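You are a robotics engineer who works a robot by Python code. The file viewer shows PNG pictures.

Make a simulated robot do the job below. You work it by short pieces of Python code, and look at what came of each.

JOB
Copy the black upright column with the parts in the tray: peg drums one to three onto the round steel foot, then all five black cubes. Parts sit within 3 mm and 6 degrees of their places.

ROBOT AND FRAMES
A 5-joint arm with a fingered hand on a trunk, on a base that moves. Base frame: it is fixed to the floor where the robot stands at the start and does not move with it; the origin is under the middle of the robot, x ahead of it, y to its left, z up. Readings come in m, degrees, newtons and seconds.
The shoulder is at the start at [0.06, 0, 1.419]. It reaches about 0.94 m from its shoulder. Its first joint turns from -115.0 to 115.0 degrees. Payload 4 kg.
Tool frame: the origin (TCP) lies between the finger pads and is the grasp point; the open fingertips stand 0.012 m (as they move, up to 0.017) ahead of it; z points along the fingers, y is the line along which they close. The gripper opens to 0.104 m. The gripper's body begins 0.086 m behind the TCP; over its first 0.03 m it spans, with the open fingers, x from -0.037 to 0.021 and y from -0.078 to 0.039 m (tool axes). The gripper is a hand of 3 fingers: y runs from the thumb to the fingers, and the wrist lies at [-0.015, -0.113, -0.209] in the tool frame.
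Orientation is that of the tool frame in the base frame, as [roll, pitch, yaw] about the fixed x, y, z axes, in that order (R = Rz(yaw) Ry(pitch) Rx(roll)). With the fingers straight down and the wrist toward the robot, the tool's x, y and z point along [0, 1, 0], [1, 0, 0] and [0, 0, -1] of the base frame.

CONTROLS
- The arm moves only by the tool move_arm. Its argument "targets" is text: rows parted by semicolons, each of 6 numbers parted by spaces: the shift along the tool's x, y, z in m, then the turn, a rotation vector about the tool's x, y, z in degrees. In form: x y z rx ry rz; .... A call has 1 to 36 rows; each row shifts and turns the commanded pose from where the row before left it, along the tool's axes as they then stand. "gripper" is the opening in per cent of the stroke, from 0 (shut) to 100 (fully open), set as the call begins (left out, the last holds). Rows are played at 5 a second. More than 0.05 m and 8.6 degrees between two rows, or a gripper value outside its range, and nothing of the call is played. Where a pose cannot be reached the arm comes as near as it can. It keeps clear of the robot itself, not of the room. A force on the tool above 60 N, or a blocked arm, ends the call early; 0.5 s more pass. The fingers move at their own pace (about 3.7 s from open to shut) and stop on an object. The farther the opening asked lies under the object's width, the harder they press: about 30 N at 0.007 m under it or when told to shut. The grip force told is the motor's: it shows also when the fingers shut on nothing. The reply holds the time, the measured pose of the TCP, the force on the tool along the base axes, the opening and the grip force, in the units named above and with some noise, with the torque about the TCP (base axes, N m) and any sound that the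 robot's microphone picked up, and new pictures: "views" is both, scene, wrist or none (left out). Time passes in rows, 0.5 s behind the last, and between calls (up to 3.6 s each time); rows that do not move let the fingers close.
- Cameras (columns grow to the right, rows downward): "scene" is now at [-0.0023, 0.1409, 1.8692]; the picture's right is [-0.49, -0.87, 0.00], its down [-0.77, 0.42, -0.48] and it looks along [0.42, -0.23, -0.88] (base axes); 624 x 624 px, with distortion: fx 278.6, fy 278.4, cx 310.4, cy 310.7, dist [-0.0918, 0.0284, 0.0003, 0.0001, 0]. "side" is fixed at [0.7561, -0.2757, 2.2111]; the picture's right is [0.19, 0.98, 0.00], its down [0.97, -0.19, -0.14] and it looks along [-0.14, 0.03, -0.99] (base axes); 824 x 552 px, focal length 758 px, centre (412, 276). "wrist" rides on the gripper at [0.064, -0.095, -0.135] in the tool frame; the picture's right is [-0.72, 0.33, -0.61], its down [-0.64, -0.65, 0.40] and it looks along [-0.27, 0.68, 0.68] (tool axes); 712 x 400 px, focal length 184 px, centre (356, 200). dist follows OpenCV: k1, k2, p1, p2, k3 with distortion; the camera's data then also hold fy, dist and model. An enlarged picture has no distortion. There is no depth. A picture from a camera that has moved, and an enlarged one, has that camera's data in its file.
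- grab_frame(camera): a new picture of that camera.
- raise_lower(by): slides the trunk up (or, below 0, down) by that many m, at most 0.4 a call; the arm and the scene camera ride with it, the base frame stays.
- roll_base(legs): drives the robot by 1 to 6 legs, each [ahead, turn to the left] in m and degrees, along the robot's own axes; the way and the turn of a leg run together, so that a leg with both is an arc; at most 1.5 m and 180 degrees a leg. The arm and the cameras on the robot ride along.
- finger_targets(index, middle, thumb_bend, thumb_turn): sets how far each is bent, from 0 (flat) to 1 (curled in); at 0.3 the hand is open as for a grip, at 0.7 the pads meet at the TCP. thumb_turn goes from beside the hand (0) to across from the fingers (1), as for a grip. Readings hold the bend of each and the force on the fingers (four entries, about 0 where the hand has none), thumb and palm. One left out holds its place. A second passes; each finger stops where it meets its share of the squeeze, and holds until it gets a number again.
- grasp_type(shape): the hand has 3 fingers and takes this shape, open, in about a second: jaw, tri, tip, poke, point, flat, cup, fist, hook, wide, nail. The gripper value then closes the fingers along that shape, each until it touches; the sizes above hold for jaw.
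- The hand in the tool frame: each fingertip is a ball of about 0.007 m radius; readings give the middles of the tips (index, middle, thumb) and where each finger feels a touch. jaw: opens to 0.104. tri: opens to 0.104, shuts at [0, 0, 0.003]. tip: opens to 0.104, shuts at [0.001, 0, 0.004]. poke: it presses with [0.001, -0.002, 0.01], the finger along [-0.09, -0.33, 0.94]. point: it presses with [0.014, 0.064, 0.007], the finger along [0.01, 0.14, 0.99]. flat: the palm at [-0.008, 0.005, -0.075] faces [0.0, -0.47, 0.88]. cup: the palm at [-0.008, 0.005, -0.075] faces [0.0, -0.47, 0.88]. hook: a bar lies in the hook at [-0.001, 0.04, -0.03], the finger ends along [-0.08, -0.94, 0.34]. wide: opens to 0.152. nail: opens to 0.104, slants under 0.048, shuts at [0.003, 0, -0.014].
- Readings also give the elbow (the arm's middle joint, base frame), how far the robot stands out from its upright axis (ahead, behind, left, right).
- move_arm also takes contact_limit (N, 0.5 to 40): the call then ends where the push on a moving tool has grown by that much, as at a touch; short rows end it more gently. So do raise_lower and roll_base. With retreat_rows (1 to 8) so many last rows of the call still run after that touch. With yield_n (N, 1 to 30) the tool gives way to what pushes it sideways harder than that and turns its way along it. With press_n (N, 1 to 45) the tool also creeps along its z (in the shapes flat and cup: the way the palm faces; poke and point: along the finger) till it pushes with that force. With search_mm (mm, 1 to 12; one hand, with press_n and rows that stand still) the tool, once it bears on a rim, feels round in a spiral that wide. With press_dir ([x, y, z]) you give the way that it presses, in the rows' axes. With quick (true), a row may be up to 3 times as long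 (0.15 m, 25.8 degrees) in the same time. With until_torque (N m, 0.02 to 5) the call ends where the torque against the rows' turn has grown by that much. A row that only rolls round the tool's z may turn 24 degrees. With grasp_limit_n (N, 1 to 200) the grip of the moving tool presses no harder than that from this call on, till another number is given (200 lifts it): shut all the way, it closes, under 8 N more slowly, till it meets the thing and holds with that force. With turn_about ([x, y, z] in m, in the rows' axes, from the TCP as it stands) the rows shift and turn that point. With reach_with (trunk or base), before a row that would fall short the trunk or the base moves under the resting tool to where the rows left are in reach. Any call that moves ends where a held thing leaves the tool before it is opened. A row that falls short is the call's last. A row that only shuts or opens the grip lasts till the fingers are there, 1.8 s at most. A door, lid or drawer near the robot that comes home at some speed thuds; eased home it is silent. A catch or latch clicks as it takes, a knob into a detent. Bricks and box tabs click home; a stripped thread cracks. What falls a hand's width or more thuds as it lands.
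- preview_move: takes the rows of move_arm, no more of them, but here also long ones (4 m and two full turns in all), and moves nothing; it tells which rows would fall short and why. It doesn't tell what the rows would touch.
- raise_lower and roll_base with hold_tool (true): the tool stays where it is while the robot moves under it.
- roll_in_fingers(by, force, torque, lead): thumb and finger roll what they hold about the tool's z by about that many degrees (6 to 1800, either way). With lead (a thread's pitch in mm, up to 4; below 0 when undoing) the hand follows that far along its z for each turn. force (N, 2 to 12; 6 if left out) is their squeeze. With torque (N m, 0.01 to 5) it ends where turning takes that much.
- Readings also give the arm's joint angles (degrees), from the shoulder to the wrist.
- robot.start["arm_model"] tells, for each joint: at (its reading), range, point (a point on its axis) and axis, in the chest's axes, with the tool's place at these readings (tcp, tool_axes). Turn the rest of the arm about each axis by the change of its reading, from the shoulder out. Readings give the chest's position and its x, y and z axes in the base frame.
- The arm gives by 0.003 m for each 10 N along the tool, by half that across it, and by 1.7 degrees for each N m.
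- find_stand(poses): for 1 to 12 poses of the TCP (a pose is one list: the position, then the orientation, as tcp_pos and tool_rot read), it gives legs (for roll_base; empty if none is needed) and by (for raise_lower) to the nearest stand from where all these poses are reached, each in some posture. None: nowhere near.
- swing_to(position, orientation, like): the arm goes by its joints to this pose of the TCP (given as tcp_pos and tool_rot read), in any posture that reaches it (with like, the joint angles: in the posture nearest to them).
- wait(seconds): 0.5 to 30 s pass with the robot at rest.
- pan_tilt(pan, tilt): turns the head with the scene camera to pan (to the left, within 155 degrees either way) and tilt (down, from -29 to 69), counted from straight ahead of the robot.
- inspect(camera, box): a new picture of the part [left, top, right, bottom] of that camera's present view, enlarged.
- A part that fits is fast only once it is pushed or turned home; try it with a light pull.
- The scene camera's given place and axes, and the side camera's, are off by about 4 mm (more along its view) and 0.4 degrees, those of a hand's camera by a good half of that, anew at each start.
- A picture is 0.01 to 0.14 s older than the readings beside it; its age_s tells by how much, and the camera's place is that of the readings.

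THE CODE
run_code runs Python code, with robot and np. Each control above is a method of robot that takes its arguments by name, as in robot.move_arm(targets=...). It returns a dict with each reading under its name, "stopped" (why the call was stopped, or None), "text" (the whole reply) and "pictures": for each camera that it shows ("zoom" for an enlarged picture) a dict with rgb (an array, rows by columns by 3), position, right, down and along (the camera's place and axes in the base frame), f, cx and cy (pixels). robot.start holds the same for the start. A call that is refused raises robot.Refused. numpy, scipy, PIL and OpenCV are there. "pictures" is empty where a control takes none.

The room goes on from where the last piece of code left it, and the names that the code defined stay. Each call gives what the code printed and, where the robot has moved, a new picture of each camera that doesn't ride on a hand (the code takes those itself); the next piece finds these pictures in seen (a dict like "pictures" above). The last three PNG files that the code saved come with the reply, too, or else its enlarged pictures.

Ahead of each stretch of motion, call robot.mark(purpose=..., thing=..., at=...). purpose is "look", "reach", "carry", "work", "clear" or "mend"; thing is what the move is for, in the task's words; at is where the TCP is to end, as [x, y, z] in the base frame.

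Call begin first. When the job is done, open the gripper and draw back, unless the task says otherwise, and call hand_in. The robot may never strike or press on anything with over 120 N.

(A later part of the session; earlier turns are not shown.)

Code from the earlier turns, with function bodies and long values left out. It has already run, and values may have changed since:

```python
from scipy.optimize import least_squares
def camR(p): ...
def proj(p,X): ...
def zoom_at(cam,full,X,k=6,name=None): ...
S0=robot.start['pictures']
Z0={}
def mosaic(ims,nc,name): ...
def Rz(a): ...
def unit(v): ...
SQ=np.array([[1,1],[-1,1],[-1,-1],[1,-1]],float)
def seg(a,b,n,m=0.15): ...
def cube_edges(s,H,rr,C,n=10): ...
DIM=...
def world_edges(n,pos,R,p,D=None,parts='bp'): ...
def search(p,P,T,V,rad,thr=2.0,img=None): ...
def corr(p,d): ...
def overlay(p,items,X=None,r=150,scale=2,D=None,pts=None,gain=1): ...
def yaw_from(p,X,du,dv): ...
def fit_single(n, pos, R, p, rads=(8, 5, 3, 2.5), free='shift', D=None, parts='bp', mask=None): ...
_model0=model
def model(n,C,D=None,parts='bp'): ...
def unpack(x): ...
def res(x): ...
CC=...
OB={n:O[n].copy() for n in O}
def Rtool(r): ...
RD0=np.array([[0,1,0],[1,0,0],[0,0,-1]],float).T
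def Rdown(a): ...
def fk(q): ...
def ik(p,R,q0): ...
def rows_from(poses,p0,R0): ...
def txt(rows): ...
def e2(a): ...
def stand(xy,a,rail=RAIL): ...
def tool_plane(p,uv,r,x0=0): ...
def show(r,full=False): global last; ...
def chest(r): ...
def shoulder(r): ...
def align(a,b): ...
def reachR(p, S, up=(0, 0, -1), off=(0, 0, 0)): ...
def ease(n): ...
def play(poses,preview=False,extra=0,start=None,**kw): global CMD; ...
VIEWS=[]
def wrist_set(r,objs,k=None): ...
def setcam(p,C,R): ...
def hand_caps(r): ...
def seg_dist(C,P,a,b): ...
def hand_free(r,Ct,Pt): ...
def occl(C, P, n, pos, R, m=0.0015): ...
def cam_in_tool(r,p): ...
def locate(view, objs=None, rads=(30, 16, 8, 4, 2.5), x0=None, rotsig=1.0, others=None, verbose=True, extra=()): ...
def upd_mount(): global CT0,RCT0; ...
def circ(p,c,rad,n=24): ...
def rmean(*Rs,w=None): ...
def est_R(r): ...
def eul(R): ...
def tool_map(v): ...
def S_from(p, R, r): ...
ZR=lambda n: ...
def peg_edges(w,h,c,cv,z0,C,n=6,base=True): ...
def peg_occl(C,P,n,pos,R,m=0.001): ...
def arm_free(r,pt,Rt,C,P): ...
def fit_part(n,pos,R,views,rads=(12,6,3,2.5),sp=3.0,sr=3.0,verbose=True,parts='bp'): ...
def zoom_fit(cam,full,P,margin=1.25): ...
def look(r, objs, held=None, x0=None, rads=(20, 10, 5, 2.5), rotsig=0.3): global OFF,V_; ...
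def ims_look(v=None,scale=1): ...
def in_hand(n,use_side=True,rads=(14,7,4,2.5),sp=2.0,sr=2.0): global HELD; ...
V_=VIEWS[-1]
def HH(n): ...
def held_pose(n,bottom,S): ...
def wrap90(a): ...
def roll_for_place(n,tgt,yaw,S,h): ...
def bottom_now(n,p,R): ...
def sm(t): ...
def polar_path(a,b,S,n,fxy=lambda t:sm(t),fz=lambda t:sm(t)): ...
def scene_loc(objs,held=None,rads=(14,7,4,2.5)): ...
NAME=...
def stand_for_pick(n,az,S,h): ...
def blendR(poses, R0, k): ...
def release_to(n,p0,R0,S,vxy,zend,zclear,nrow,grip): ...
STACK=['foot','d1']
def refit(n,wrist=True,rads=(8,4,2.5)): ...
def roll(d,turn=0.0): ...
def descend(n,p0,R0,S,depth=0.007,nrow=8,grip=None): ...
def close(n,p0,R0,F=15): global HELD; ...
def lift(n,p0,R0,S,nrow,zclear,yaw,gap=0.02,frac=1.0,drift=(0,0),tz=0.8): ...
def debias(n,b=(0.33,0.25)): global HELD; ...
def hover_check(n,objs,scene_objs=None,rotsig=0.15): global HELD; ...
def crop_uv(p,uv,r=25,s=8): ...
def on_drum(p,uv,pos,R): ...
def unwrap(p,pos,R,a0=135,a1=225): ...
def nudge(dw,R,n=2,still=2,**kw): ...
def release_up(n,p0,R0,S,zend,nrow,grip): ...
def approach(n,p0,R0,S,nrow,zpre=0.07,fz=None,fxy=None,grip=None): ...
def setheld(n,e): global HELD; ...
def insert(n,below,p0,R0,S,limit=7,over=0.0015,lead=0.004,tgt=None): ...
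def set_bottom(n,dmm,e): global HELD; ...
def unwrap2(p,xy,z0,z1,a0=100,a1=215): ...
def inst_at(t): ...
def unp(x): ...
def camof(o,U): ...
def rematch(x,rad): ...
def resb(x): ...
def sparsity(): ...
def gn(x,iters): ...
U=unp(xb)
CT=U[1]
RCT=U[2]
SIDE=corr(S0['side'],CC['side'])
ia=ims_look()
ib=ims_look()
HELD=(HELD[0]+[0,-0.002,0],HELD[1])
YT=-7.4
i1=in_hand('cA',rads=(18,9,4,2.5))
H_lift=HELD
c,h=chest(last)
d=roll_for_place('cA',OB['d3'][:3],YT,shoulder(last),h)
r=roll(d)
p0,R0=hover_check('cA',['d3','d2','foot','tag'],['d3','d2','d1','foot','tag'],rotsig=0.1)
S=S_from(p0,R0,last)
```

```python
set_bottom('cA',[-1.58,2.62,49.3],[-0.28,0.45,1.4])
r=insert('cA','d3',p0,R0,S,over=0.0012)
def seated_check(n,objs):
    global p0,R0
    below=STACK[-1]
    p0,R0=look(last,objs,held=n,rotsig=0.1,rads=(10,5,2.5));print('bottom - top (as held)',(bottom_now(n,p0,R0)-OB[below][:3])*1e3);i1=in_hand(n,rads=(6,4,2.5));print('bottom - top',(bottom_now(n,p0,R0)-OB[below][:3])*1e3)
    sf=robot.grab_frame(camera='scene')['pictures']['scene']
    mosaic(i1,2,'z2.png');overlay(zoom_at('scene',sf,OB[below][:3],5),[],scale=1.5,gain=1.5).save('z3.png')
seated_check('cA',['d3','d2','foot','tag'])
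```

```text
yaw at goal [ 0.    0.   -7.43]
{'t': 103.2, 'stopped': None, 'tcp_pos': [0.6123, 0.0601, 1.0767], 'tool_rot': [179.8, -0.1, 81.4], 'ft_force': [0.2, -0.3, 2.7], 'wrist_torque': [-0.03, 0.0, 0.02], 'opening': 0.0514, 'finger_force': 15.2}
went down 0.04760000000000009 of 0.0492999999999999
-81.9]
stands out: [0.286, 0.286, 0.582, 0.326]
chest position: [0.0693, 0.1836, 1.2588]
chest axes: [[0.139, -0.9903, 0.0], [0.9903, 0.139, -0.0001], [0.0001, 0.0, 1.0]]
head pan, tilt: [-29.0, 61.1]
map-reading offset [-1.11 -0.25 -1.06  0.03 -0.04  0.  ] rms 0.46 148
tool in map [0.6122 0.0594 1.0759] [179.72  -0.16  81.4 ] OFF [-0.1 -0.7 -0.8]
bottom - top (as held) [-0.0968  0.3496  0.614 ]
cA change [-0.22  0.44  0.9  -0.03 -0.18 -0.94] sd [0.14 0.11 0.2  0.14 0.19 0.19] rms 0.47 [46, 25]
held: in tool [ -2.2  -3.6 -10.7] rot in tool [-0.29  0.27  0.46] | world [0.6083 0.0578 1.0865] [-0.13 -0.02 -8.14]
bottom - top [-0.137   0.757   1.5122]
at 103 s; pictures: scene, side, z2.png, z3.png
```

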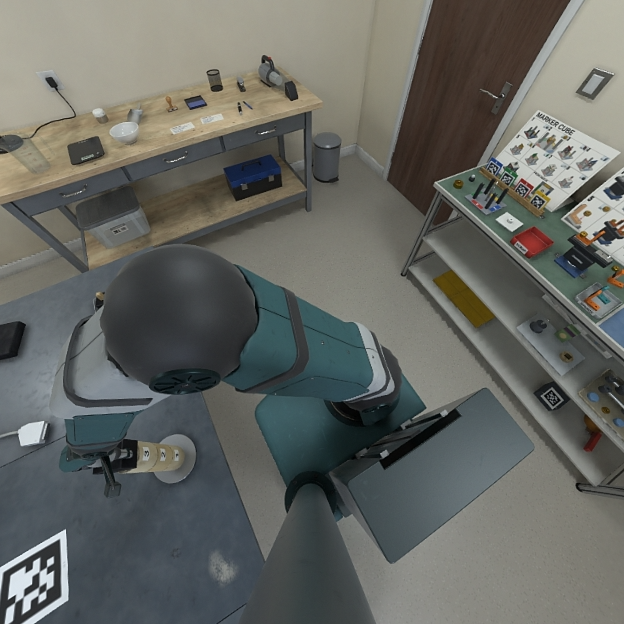

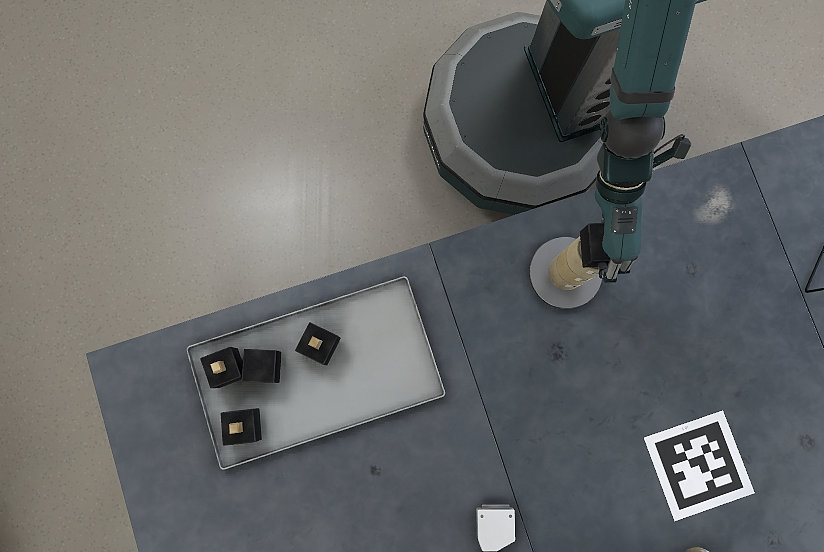

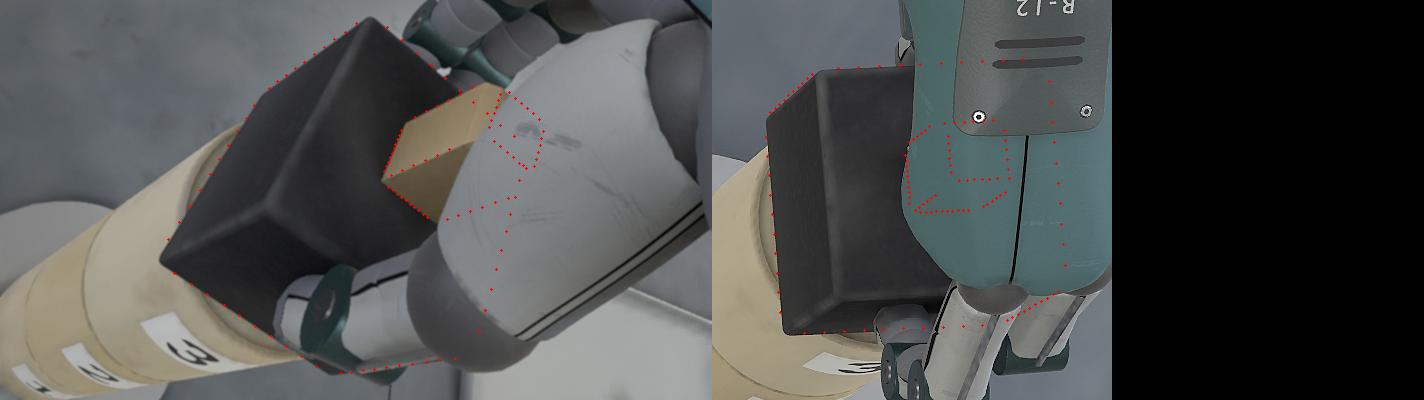

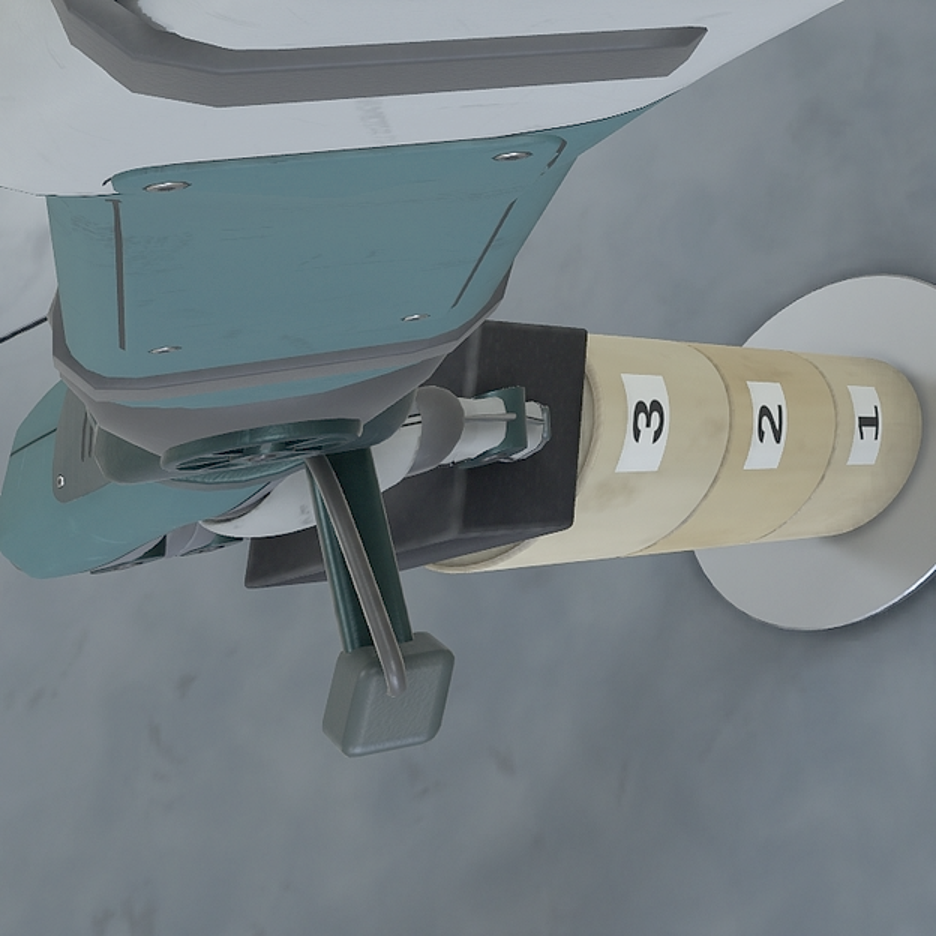

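```python
GOFF=np.array([-0.0015,-0.0035,0])
STACK.append('cA');OB['cA']=np.r_[OB['d3'][:2]+[0,0.0003],OB['d3'][2]+DIM['sh'],-7.9]
S=S_from(p0,R0,last);c,h=chest(last);d,vxy=stand_for_pick('cB',OB['cB'][3]-1.0,S,h);print(d,vxy)
a=p0+R0@GOFF;b=np.r_[vxy,0.895];up0=R0.T@[0,0,1];ztop=OB['cA'][2]+0.072;nrow=22
poses=[(p0,R0)]*2
for t,q in zip(np.arange(1,nrow+1)/nrow,polar_path(a,b,S,nrow,fxy=lambda t:sm((t-0.2)/0.75))):
    q[2]=a[2]+(ztop-a[2])*sm(t/0.29)+(b[2]-ztop)*sm((t-0.43)/0.57);poses.append(reachR(q,S,up=unit(up0+(np.array([0,0,-1])-up0)*sm(t/0.29)),off=GOFF))
print(np.array([[np.linalg.norm(p[:2]-OB['cA'][:2]),p[2]] for p,R in poses]).T.round(3))
robot.mark(purpose='clear',thing=NAME['cA'],at=[float(v) for v in poses[-1][0]])
r=show(play(poses,start=(p0,R0),gripper=78,views='wrist'))
c,h=chest(last);d,vxy=stand_for_pick('cB',OB['cB'][3]-1.0,shoulder(last),h)
robot.mark(purpose='reach',thing=NAME['cB'],at=[float(v) for v in OB['cB'][:3]-[0,0,0.01]])
r=roll(d);OFF=np.zeros(3)
p0,R0=look(r,['cB','cE','cD'],rotsig=0.1);ib=ims_look()
pp,RR,ic=refit('cA',wrist=False);OB['cA']=np.r_[pp,eul(RR)[2]]
S=S_from(p0,R0,last);print('azimuth at the cube',eul(reachR(OB['cB'][:3],S,off=GOFF)[1])[2]-90,OB['cB'][3])
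mosaic(ib+ic,2,'z2.png')
```

```text
0.1382283624183836 [ 0.6369 -0.2955]
[[0.004 0.004 0.004 0.004 0.004 0.004 0.004 0.009 0.022 0.04  0.062 0.089 0.118 0.149 0.181 0.214 0.245 0.275 0.302 0.324 0.341 0.352 0.355 0.355]
 [1.076 1.076 1.081 1.095 1.113 1.132 1.147 1.156 1.157 1.157 1.157 1.156 1.146 1.129 1.106 1.079 1.049 1.018 0.987 0.958 0.933 0.913 0.9   0.895]]
{'t': 109.0, 'stopped': None, 'tcp_pos': [0.6406, -0.2956, 0.8928], 'tool_rot': [180.0, -0.1, 52.1], 'ft_force': [0.9, 1.2, 0.5], 'wrist_torque': [0.01, 0.01, -0.01], 'opening': 0.0823, 'finger_force': 0.1}
{'t': 110.6, 'stopped': None, 'tcp_pos': [0.6598, -0.4339, 0.8923], 'tool_rot': [-180.0, 0.0, 52.0], 'ft_force': [0.0, 0.8, 0.0], 'wrist_torque': [0.0, 0.02, 0.04], 'opening': 0.0823, 'finger_force': 0.0}
asked 0.1399 rolled 0.1374 side 0.0016 [0.0909, 0.045, -81.9]
map-reading offset [-0.49  0.05  0.9  -0.01  0.01  0.02] rms 0.24 127
tool in map [ 0.6593 -0.4339  0.8932] [179.97  -0.05  51.97] OFF [-0.5  0.   0.9]
cA change [-0.61  0.51  0.02 -0.04 -0.02  0.14] sd [0.04 0.05 0.1  0.05 0.05 0.18] rms 0.40 [122]
cA rel. foot [ -0.52   0.65 314.39] [-0.04 -0.03 -7.76]
azimuth at the cube -37.90299498743305 -36.90047679806375
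at 111 s; pictures: scene, side, z2.png
```

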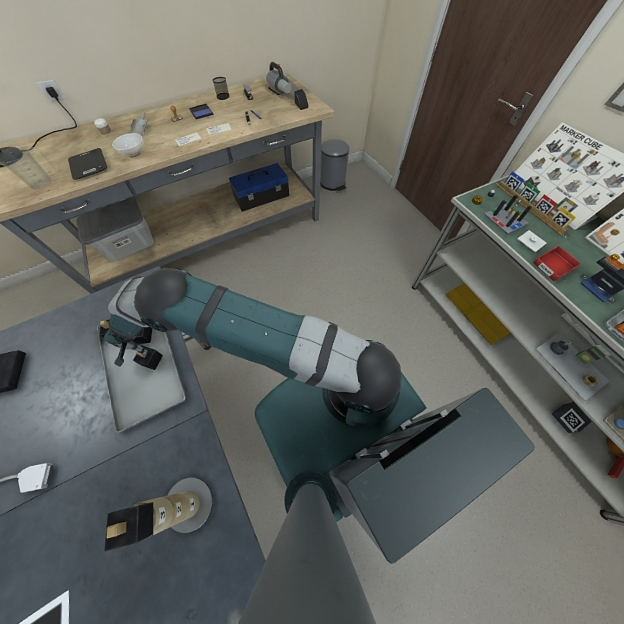

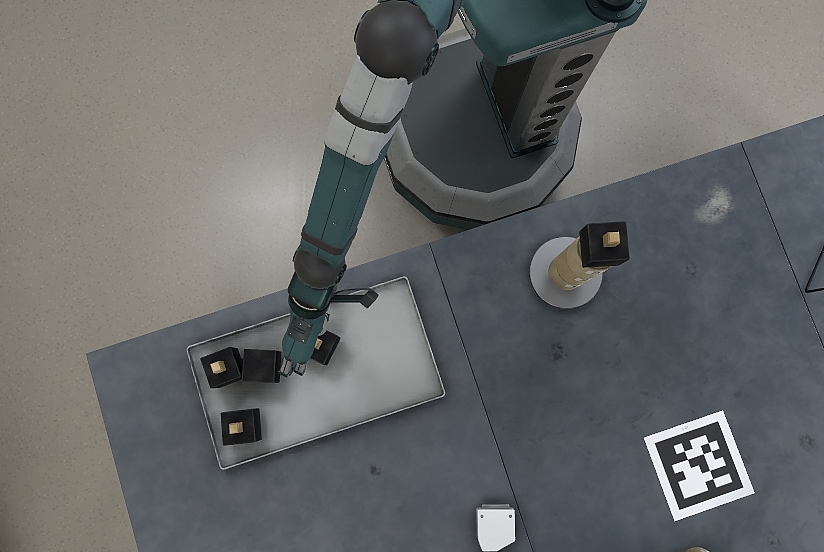

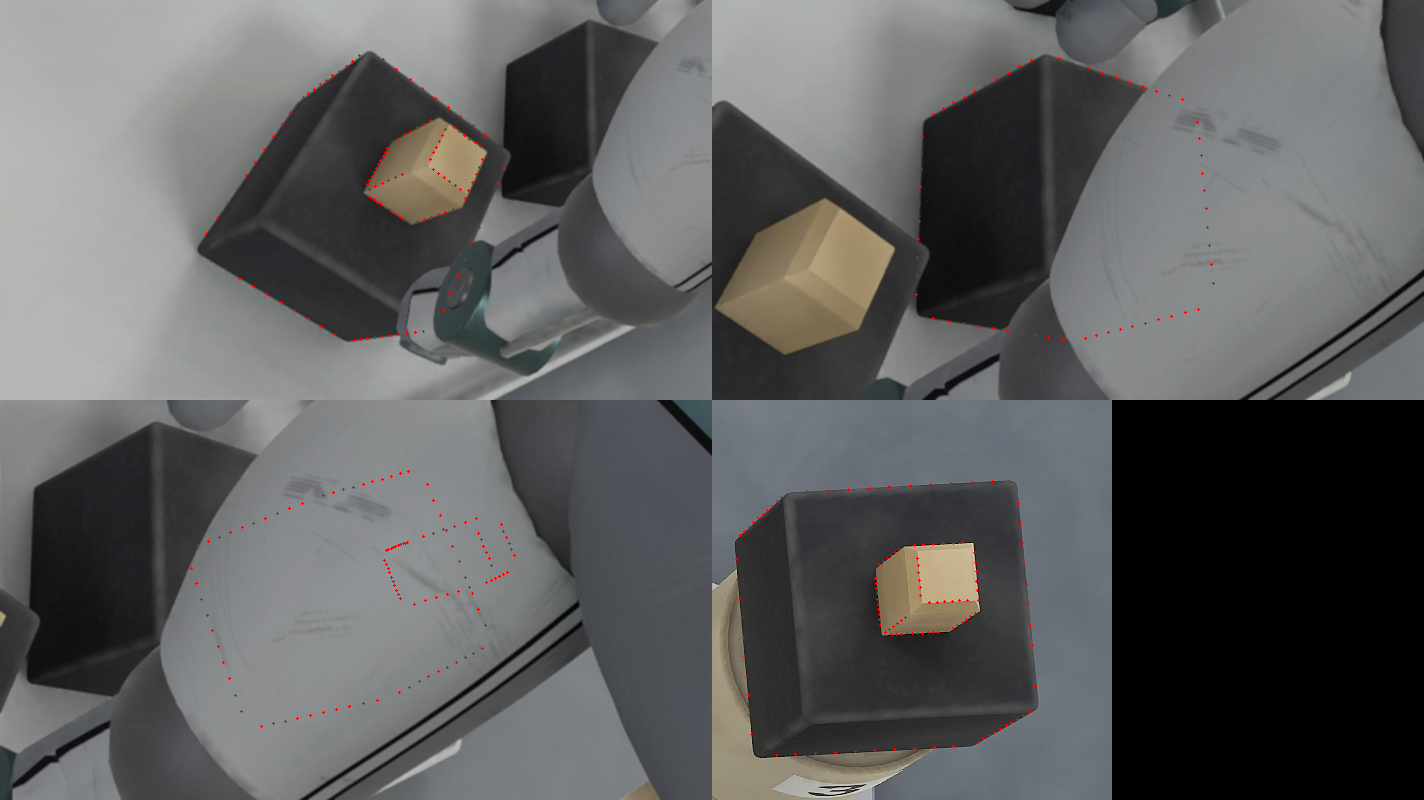

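```python
def top_check(n,refs,name='z1.png'):
    sf,sz=scene_loc(refs);pos,Ro=OB[n][:3],Rz(OB[n][3]);r=V_['r'];pt,Rt=tool_map(V_)
    c_=setcam(zoom_fit('scene',sf,world_edges(n,pos,Ro,sf)[0],1.9),sf['position'],camR(sf));b=corr(zoom_at('side',SIDE,pos,6),CC['side'])
    pp,RR=fit_part(n,pos,Ro,[(b,lambda P:arm_free(r,pt,Rt,b['position'],P)),(c_,lambda P:arm_free(r,pt,Rt,c_['position'],P))],rads=(8,4,2.5))
    print(n,'rel. foot',((pp-OB['foot'][:3])*1e3).round(2),eul(RR).round(2),'rel. below',((pp-OB[STACK[STACK.index(n)-1]][:3])*1e3).round(2))
    overlay(c_,[(n,pp,RR)]+[(m,OB[m][:3],Rz(OB[m][3])) for m in refs[:1]],scale=2,gain=1.5).save(name);return pp,RR
pp,RR=top_check('cA',['d3','d2','d1','foot','tag'])
```

```text
scene [ 0.99  0.24 -0.43  0.07 -0.12 -0.06] rms 0.46 [40, 37, 37, 36, 12]
cA change [ 0.08 -0.38  0.71 -0.14 -0.11 -0.07] sd [0.03 0.04 0.1  0.06 0.06 0.12] rms 0.46 [122, 112]
cA rel. foot [ -0.45   0.27 315.1 ] [-0.13 -0.13 -7.83] rel. below [-0.53  0.43 60.23]
at 111 s; pictures: z1.png
```

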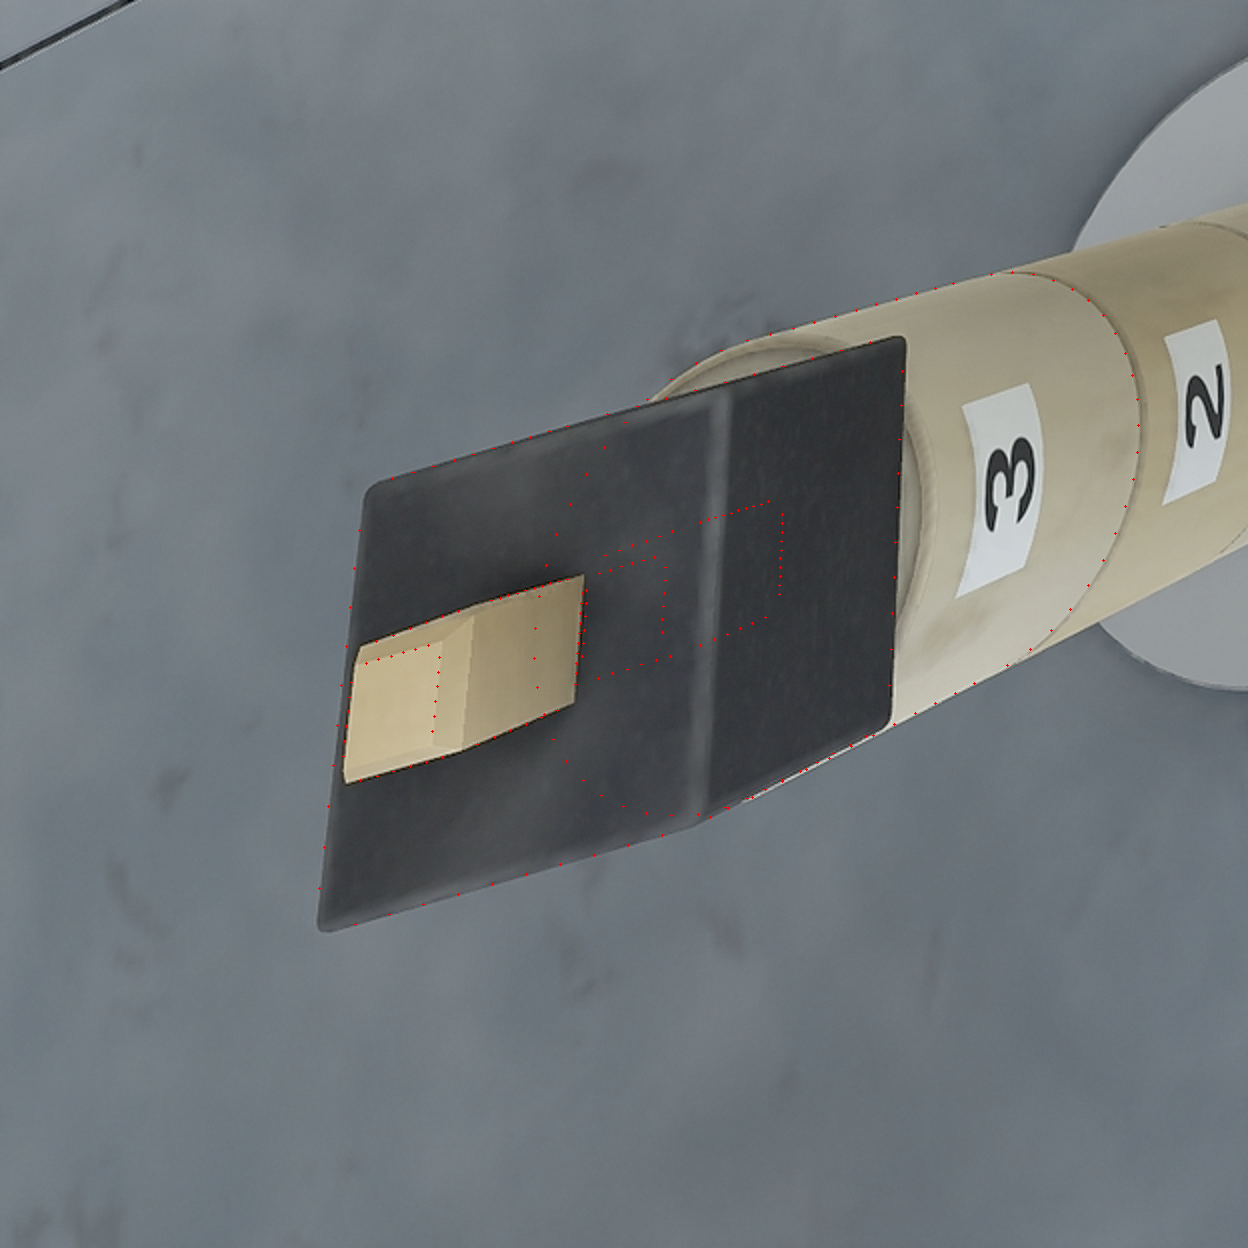

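```python
OB['cA']=np.r_[pp[:2]+[0,0.0001],OB['foot'][2]+0.315,-7.8];DIM['sh']=0.0598
r=descend('cB',p0,R0,S,nrow=7,depth=0.010)
p0,R0=look(r,['cB','cE'],rotsig=0.1,rads=(10,5,2.5));vpre=V_
r=close('cB',p0,R0)
assert r['finger_force']>10 and 0.048<r['opening']<0.058
S=S_from(p0,R0,last);YT=-8.0
r=lift('cB',p0,R0,S,20,0.865,YT,tz=0.85)
p0,R0=look(r,['cA','d3','foot','tag'],held='cB',rotsig=0.1);i1=in_hand('cB',rads=(18,9,4,2.5));mosaic(i1+ims_look(),2,'z2.png')
```

```text
{'t': 112.4, 'stopped': None, 'tcp_pos': [0.6593, -0.4335, 0.8139], 'tool_rot': [-180.0, 0.0, 52.0], 'ft_force': [-0.6, 0.7, -0.4], 'wrist_torque': [0.01, 0.01, 0.01], 'opening': 0.0823, 'finger_force': 0.0}
map-reading offset [ 0.94  1.22 -0.87 -0.   -0.    0.  ] rms 0.22 50
tool in map [ 0.6598 -0.4323  0.814 ] [-179.96   -0.04   51.99] OFF [0.5 1.2 0.1]
part in tool [-2.4 -2.8 -8.4] [-0.04 -0.04  1.11]
{'t': 114.5, 'stopped': None, 'tcp_pos': [0.6593, -0.4336, 0.8141], 'tool_rot': [-180.0, 0.0, 52.0], 'ft_force': [-0.4, 0.7, -1.5], 'wrist_torque': [0.0, 0.01, 0.0], 'opening': 0.0537, 'finger_force': 14.9}
[9.5, 5.3, 0.0, 0.0, 14.6, 0.1] [[0.0064, 0.0327, 0.0048], [-0.0121, 0.0337, 0.0036], [-0.0006, -0.0363, 0.0023]] [[0.0054, 0.0289, 0.0036], [-0.0118, 0.029, 0.0043], [-0.0003, -0.03, 0.0028]]
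planned roll -0.1419146013003947 via [ 0.6273 -0.0832  1.1376]
{'t': 118.9, 'stopped': None, 'tcp_pos': [0.6293, -0.0827, 1.186], 'tool_rot': [-179.9, 0.1, 81.2], 'ft_force': [-0.1, 0.2, -0.2], 'wrist_torque': [-0.03, 0.01, -0.02], 'opening': 0.0529, 'finger_force': 15.1}
map-reading offset [-1.2  -0.75 -0.54  0.02  0.    0.01] rms 0.44 234
tool in map [ 0.6286 -0.0821  1.1855] [-179.76    0.12   81.16] OFF [-0.7  0.6 -0.5]
cB change [ 2.63 -0.41 -0.12  0.23 -0.08 -0.47] sd [0.22 0.17 0.27 0.19 0.25 0.18] rms 0.50 [44, 28]
held: in tool [-2.4 -0.1 -8.3] rot in tool [ 0.2  -0.09  0.64] | world [ 0.6282 -0.0844  1.1938] [ 0.08  0.15 -8.19]
at 119 s; pictures: scene, side, z2.png
```

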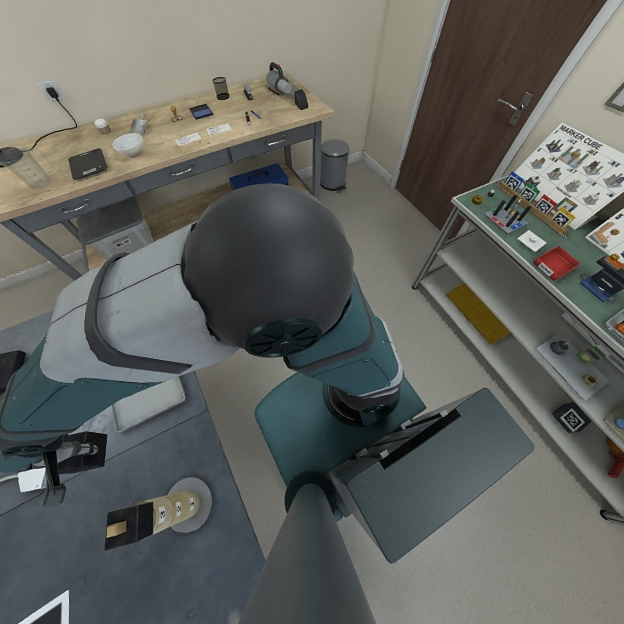

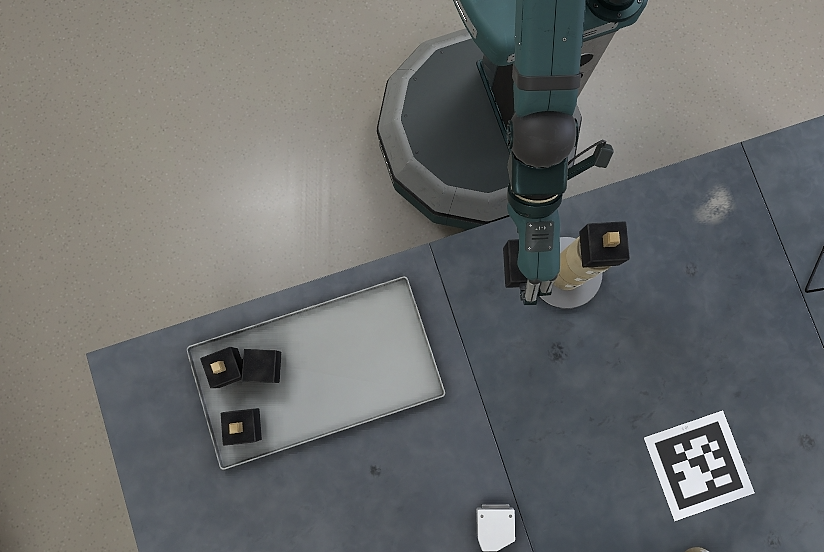

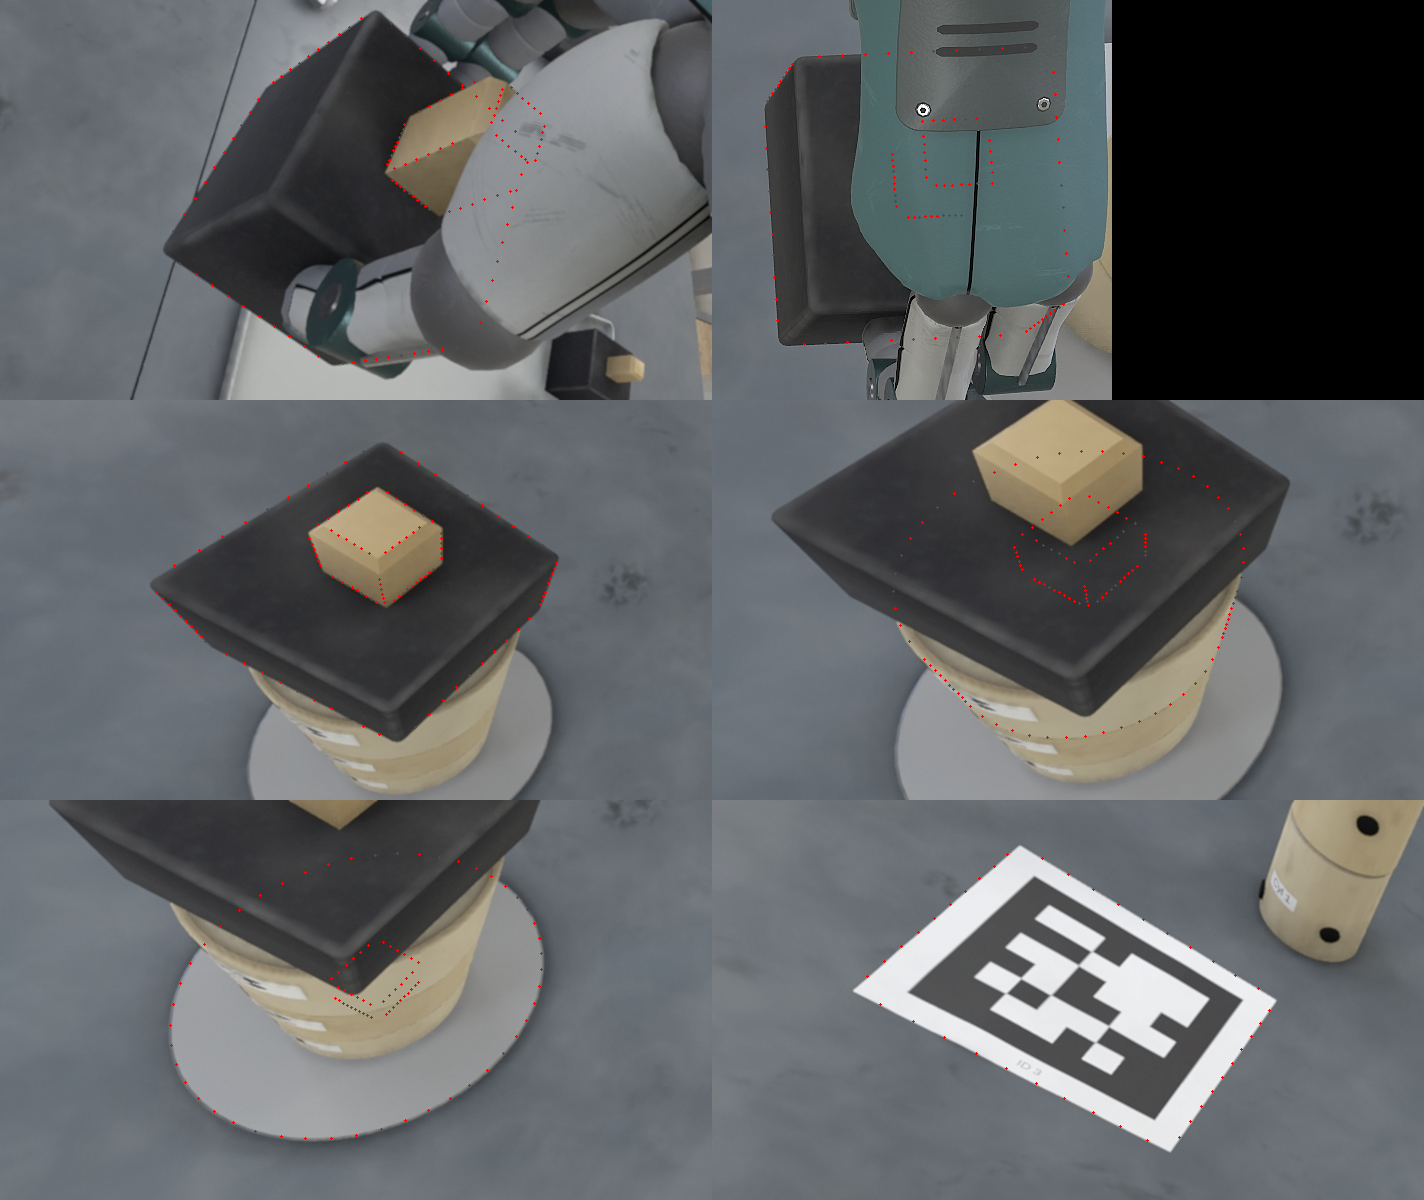

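```python
# refine the cube's edge model on stored pictures (no motion)
DIM['rc']=0.0015
def model(n,C,D=None,parts='bp'):
    D=D or DIM
    if n=='tag':
        P=[];T=[];r=np.c_[SQ*D['tag']/2,np.zeros(4)]
        for i in range(4):
            p,t=seg(r[i],r[(i+1)%4],10,0.08);P.append(p);T.append(t)
        return np.vstack(P),np.vstack(T),np.ones(40,bool)
    if n[0]=='c':
        out=[cube_edges(D['s'],D['sh'],D['rc'],C)]
        if n!='cE' and 'p' in parts: out.append(peg_edges(D['w3'],D['ph'],D['c'],D['cv'],0,C))
        return [np.concatenate([o[k] for o in out]) for k in range(3)]
    return _model0(n,C,D,parts)
CV=[]
for v in VIEWS:
    for n,p in v['z'].items():
        if n[0]=='c' and 'raw' in v and v['r']['t']>88.5:
            pose=U[4][n] if not (n=='cA' and v['r']['t']>104) else OB['cA']
            pc=setcam(p,*v['cam']);C,R=v['cam'];P,T,V=world_edges(n,pose[:3],Rz(pose[3]),pc);V=V&hand_free(v['r'],CT,((P-C)@R)@RCT.T+CT)&~peg_occl(C,P,n,pose[:3],Rz(pose[3]))
            m=search(pc,P,T,V,3,thr=1.2,img=p)
            if m[2].sum()>60: CV.append((n,pose,pc,m))
for n in ('cA','cB','cC'):
    pose=U[4][n];pc=corr(Z0[n]['side'],CC['side']);CV.append((n,pose,pc,search(pc,*world_edges(n,pose[:3],Rz(pose[3]),pc),3)))
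ck=['s','sh','rc','ph','w3']
def fc(x):
    D=dict(DIM);D.update({k:v*1e-3 for k,v in zip(ck,x)});out=[]
    for i,(n,pose,pc,(q,nn,ok)) in enumerate(CV):
        y=x[5+4*i:9+4*i];P=world_edges(n,pose[:3]+y[:3]*1e-3,Rz(pose[3]+y[3]),pc,D)[0];out.append(np.sum((proj(pc,P[ok])-q[ok])*nn[ok],1));out.append(y/np.array([.6,.6,.6,.3]))
    return np.concatenate(out)
xc=np.r_[[DIM[k]*1e3 for k in ck],np.zeros(4*len(CV))];o=least_squares(fc,xc,loss='cauchy',f_scale=0.7,max_nfev=15);print(len(CV),xc[:5],o.x[:5],np.median(np.abs(fc(xc))),np.median(np.abs(o.fun)))
H_lift=HELD;c,h=chest(last);d=roll_for_place('cB',OB['cA'][:3],YT,shoulder(last),h)
r=roll(d);OFF=np.zeros(3)
p0,R0=hover_check('cB',['cA','d3','foot','tag'],['cA','d3','d2','foot','tag'],rotsig=0.1)
S=S_from(p0,R0,last);print(eul(held_pose('cB',OB['cA'][:3],S)[1]@HELD[1]),HELD[0],eul(RD0@HELD[1]))
print('with the pose from the lift',(p0+R0@(H_lift[0]-H_lift[1][:,2]*DIM['sh'])-OB['cA'][:3])*1e3)
```

```text
9 [59.0942 59.8     1.5    32.2419 17.2197] [59.4742 59.827   2.4513 32.2453 17.2751] 0.2318308432853408 0.16257911494029095
{'t': 120.8, 'stopped': None, 'tcp_pos': [0.6101, 0.0584, 1.185], 'tool_rot': [-179.8, 0.0, 81.2], 'ft_force': [0.6, 0.1, 0.4], 'wrist_torque': [0.0, 0.02, -0.01], 'opening': 0.0529, 'finger_force': 15.1}
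asked -0.1409 rolled -0.1451 side -0.0048 [0.0663, 0.1883, -82.0]
map-reading offset [-0.67 -0.35  0.62 -0.04 -0.01  0.01] rms 0.38 158
tool in map [0.6095 0.058  1.1857] [-179.76    0.12   81.24] OFF [-0.6 -0.4  0.7]
cB change [-0.16  0.39  0.8   0.1  -0.19 -0.53] sd [0.11 0.09 0.17 0.12 0.17 0.19] rms 0.49 [42, 37]
held: in tool [-2.  -0.3 -9.1] rot in tool [ 0.33 -0.26  0.11] | world [0.6089 0.0561 1.1948] [ 0.21 -0.02 -8.65]
bottom - top [ 1.05 -1.11 49.38]
scene [ 1.05  1.27 -1.38 -0.03 -0.14 -0.01] rms 0.40 [65, 41, 40, 36, 27]
cB change [-0.14  0.5  -0.62 -0.38 -0.03  0.2 ] sd [0.12 0.1  0.17 0.13 0.21 0.19] rms 0.32 [36, 23]
[ 0.95 -1.01 48.76] [-0.16 -0.11 -8.45]
cB change [-0.   -0.03 -0.13  0.11  0.03  0.01] sd [0.12 0.09 0.15 0.12 0.17 0.16] rms 0.51 [42, 37, 23]
[ 1.01 -1.03 49.25] [ 0.32  0.02 -8.63]
[ 0.      0.     -8.0515] [-0.002  -0.0003 -0.009 ] [ 0.4371 -0.2154  0.1269]
with the pose from the lift [ 1.0135 -1.6086 48.5769]
at 121 s; pictures: scene, side, z2.png
```

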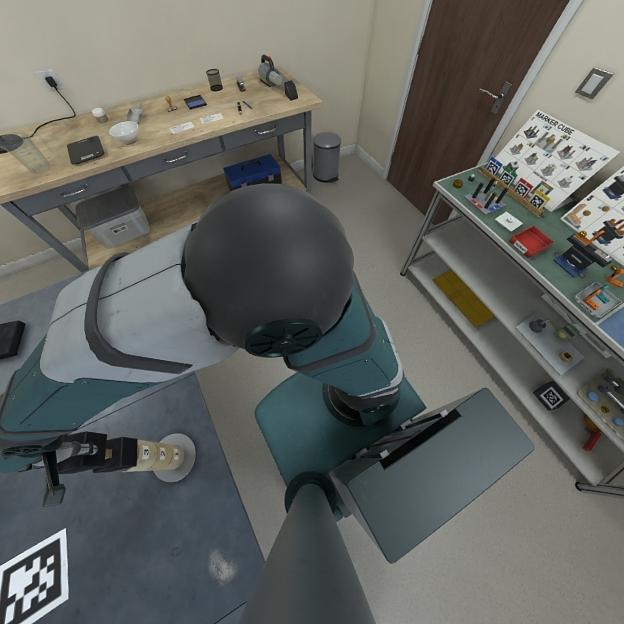

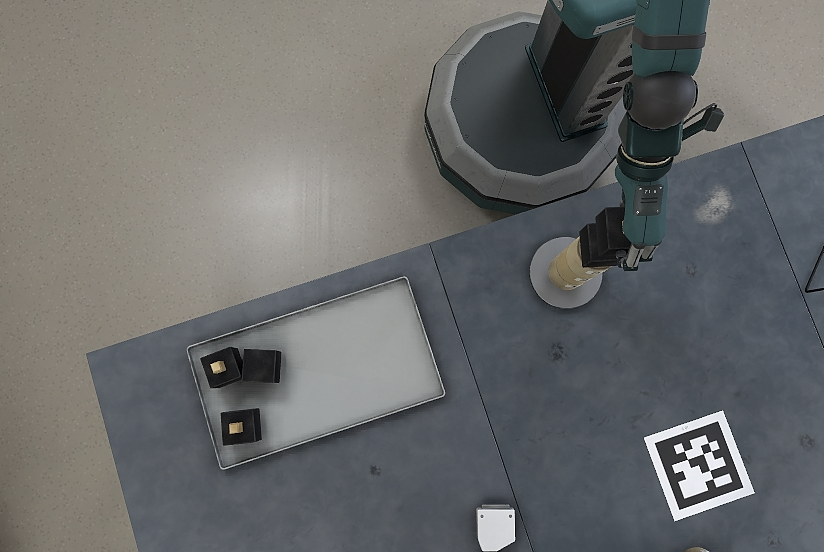

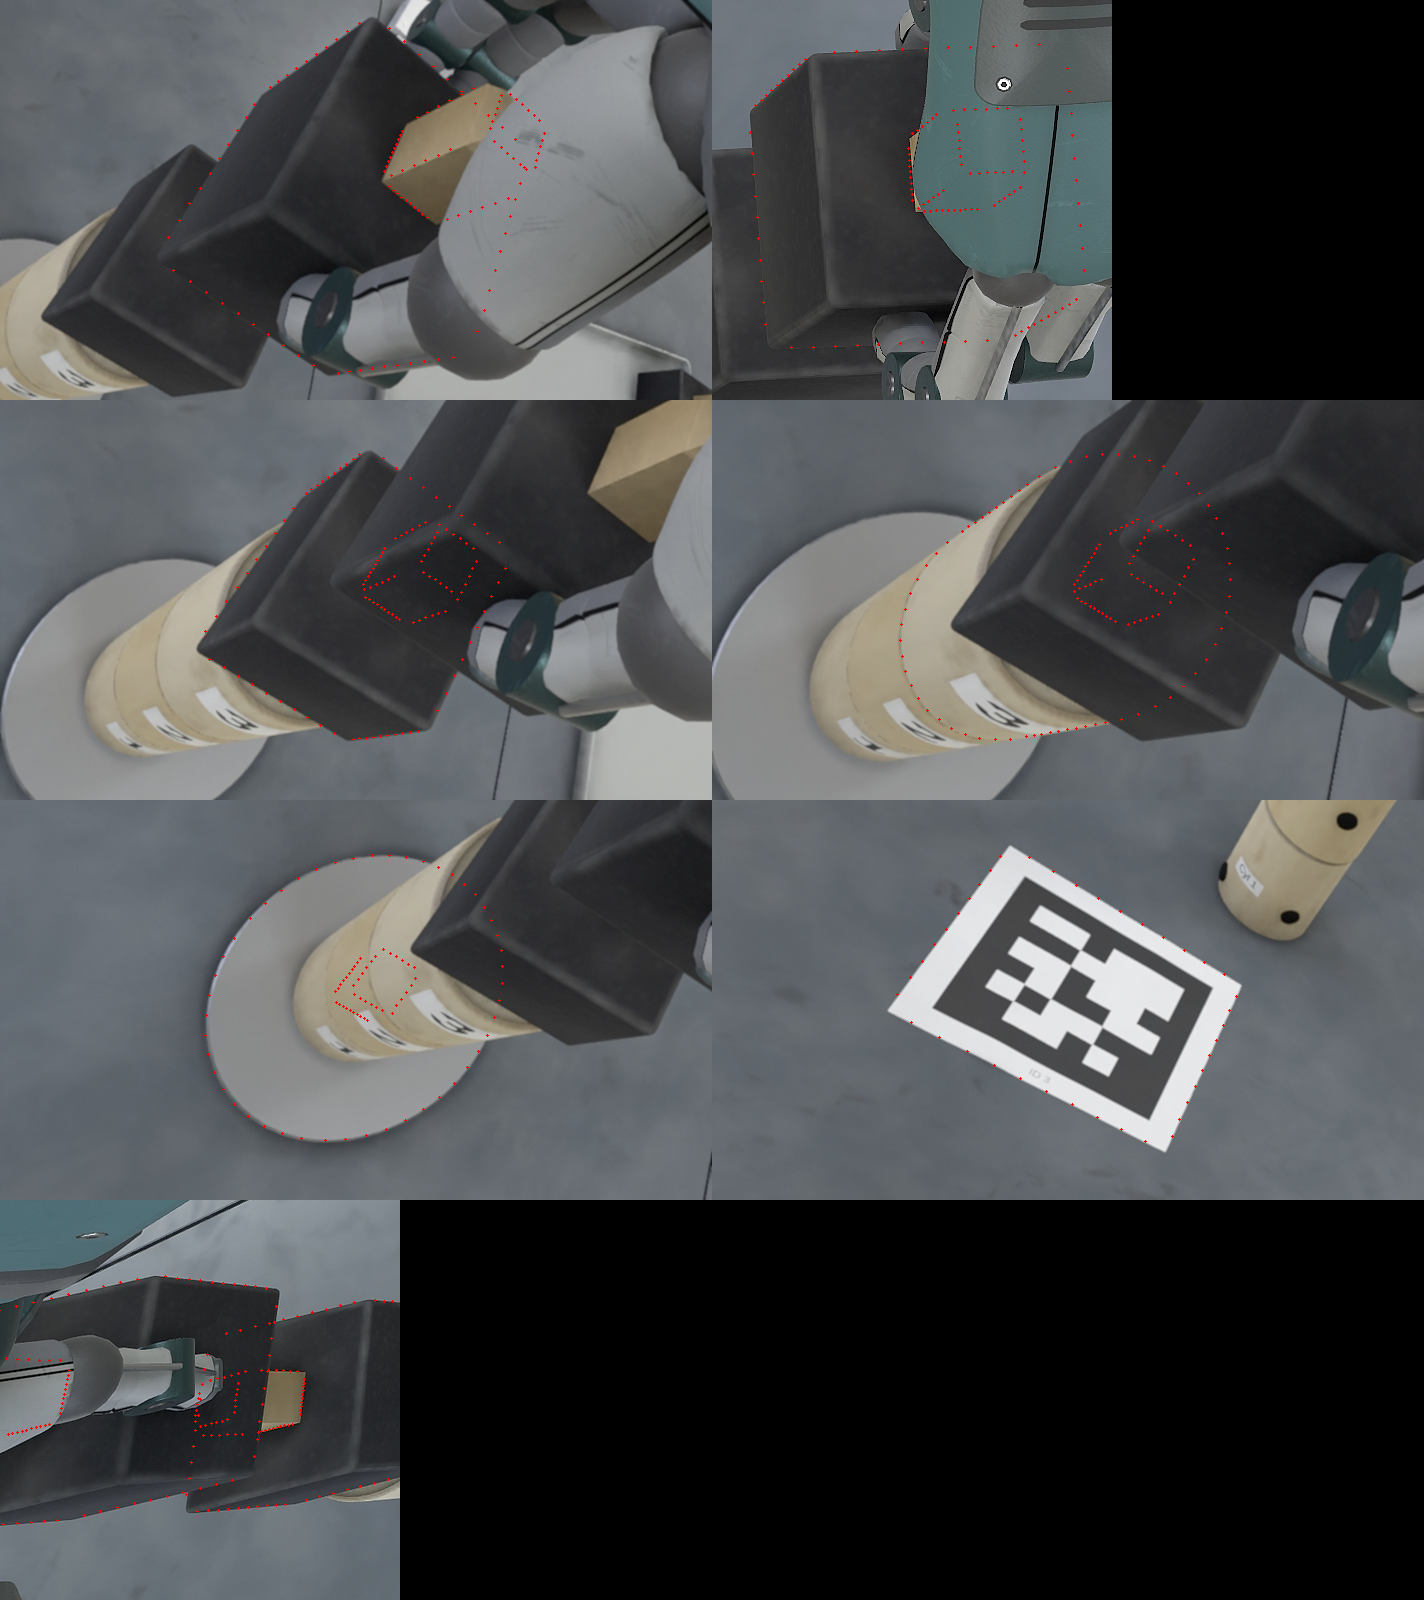

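```python
DIM.update(s=0.05947,sh=0.05985,rc=0.00245,w3=0.01727);GOFF=np.array([-0.0015,-0.002,0])
p0,R0=hover_check('cB',['cA','d3','foot','tag'],['cA','d3','d2','foot','tag'],rotsig=0.1);S=S_from(p0,R0,last)
dd=(bottom_now('cB',p0,R0)-OB['cA'][:3])*1e3;e=eul(RD0@HELD[1]);print(dd,e)
assert np.linalg.norm(dd[:2]-[1.0,-1.1])<0.6 and np.abs(e-[0.25,-0.15,0.3]).max()<0.7
def aim(below): 
    t=OB[below][:3].copy();t[:2]+=np.clip((OB['foot'][:2]-t[:2])*0.5,-0.00025,0.00025);return t
r=insert('cB','cA',p0,R0,S,over=0.0013,tgt=aim('cA'))
seated_check('cB',['cA','d3','foot','tag'])
```

```text
map-reading offset [-0.    0.14 -0.14 -0.04 -0.01  0.01] rms 0.38 158
tool in map [0.6095 0.058  1.1856] [-179.76    0.13   81.24] OFF [-0.6 -0.4  0.6]
cB change [-0.19  0.1   0.23 -0.22 -0.08  0.07] sd [0.12 0.08 0.16 0.12 0.18 0.19] rms 0.43 [42, 34]
held: in tool [-2.  -0.5 -9.2] rot in tool [ 0.23 -0.33  0.2 ] | world [0.6087 0.0562 1.1948] [ 0.1  -0.09 -8.56]
bottom - top [ 0.94 -1.12 49.36]
scene [ 0.99  1.38 -1.41 -0.04 -0.15 -0.  ] rms 0.41 [64, 41, 40, 38, 27]
cB change [-0.07  0.4  -0.65 -0.29  0.11  0.15] sd [0.13 0.1  0.18 0.13 0.24 0.19] rms 0.30 [35, 24]
[ 0.76 -1.02 48.71] [-0.2  -0.02 -8.41]
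cB change [ 0.04 -0.07 -0.19  0.15  0.1  -0.03] sd [0.11 0.09 0.15 0.12 0.19 0.15] rms 0.48 [42, 35, 23]
[ 0.88 -1.03 49.17] [ 0.24  0.03 -8.59]
[ 0.8814 -1.0322 49.1709] [ 0.3611 -0.2105  0.1685]
yaw at goal [-0.    0.   -8.15]
{'t': 124.3, 'stopped': None, 'tcp_pos': [0.609, 0.0597, 1.138], 'tool_rot': [-179.8, 0.3, 81.5], 'ft_force': [-0.6, 0.0, 1.6], 'wrist_torque': [-0.05, 0.01, 0.0], 'opening': 0.0529, 'finger_force': 15.5}
went down 0.04700000000000015 of 0.04917085863819204
3, -82.0]
stands out: [0.286, 0.286, 0.581, 0.326]
chest position: [0.069, 0.1861, 1.2593]
chest axes: [[0.1387, -0.9903, 0.0], [0.9903, 0.1387, 0.0], [0.0, 0.0001, 1.0]]
head pan, tilt: [-29.1, 61.1]
map-reading offset [ 0.13  0.24 -2.   -0.03 -0.03  0.04] rms 0.41 155
tool in map [0.6087 0.0595 1.1367] [-179.8     0.34   81.61] OFF [-0.3 -0.2 -1.3]
bottom - top (as held) [0.0524 0.2903 0.2538]
cB change [ 0.08 -0.16 -0.04  0.34  0.18  0.15] sd [0.12 0.07 0.16 0.13 0.18 0.23] rms 0.51 [46, 33]
held: in tool [-2.2 -0.4 -9. ] rot in tool [0.68 0.02 0.32] | world [0.608  0.0575 1.1457] [ 0.34  0.22 -8.07]
bottom - top [-0.0583  0.4879  0.213 ]
at 124 s; pictures: scene, side, z2.png, z3.png
```

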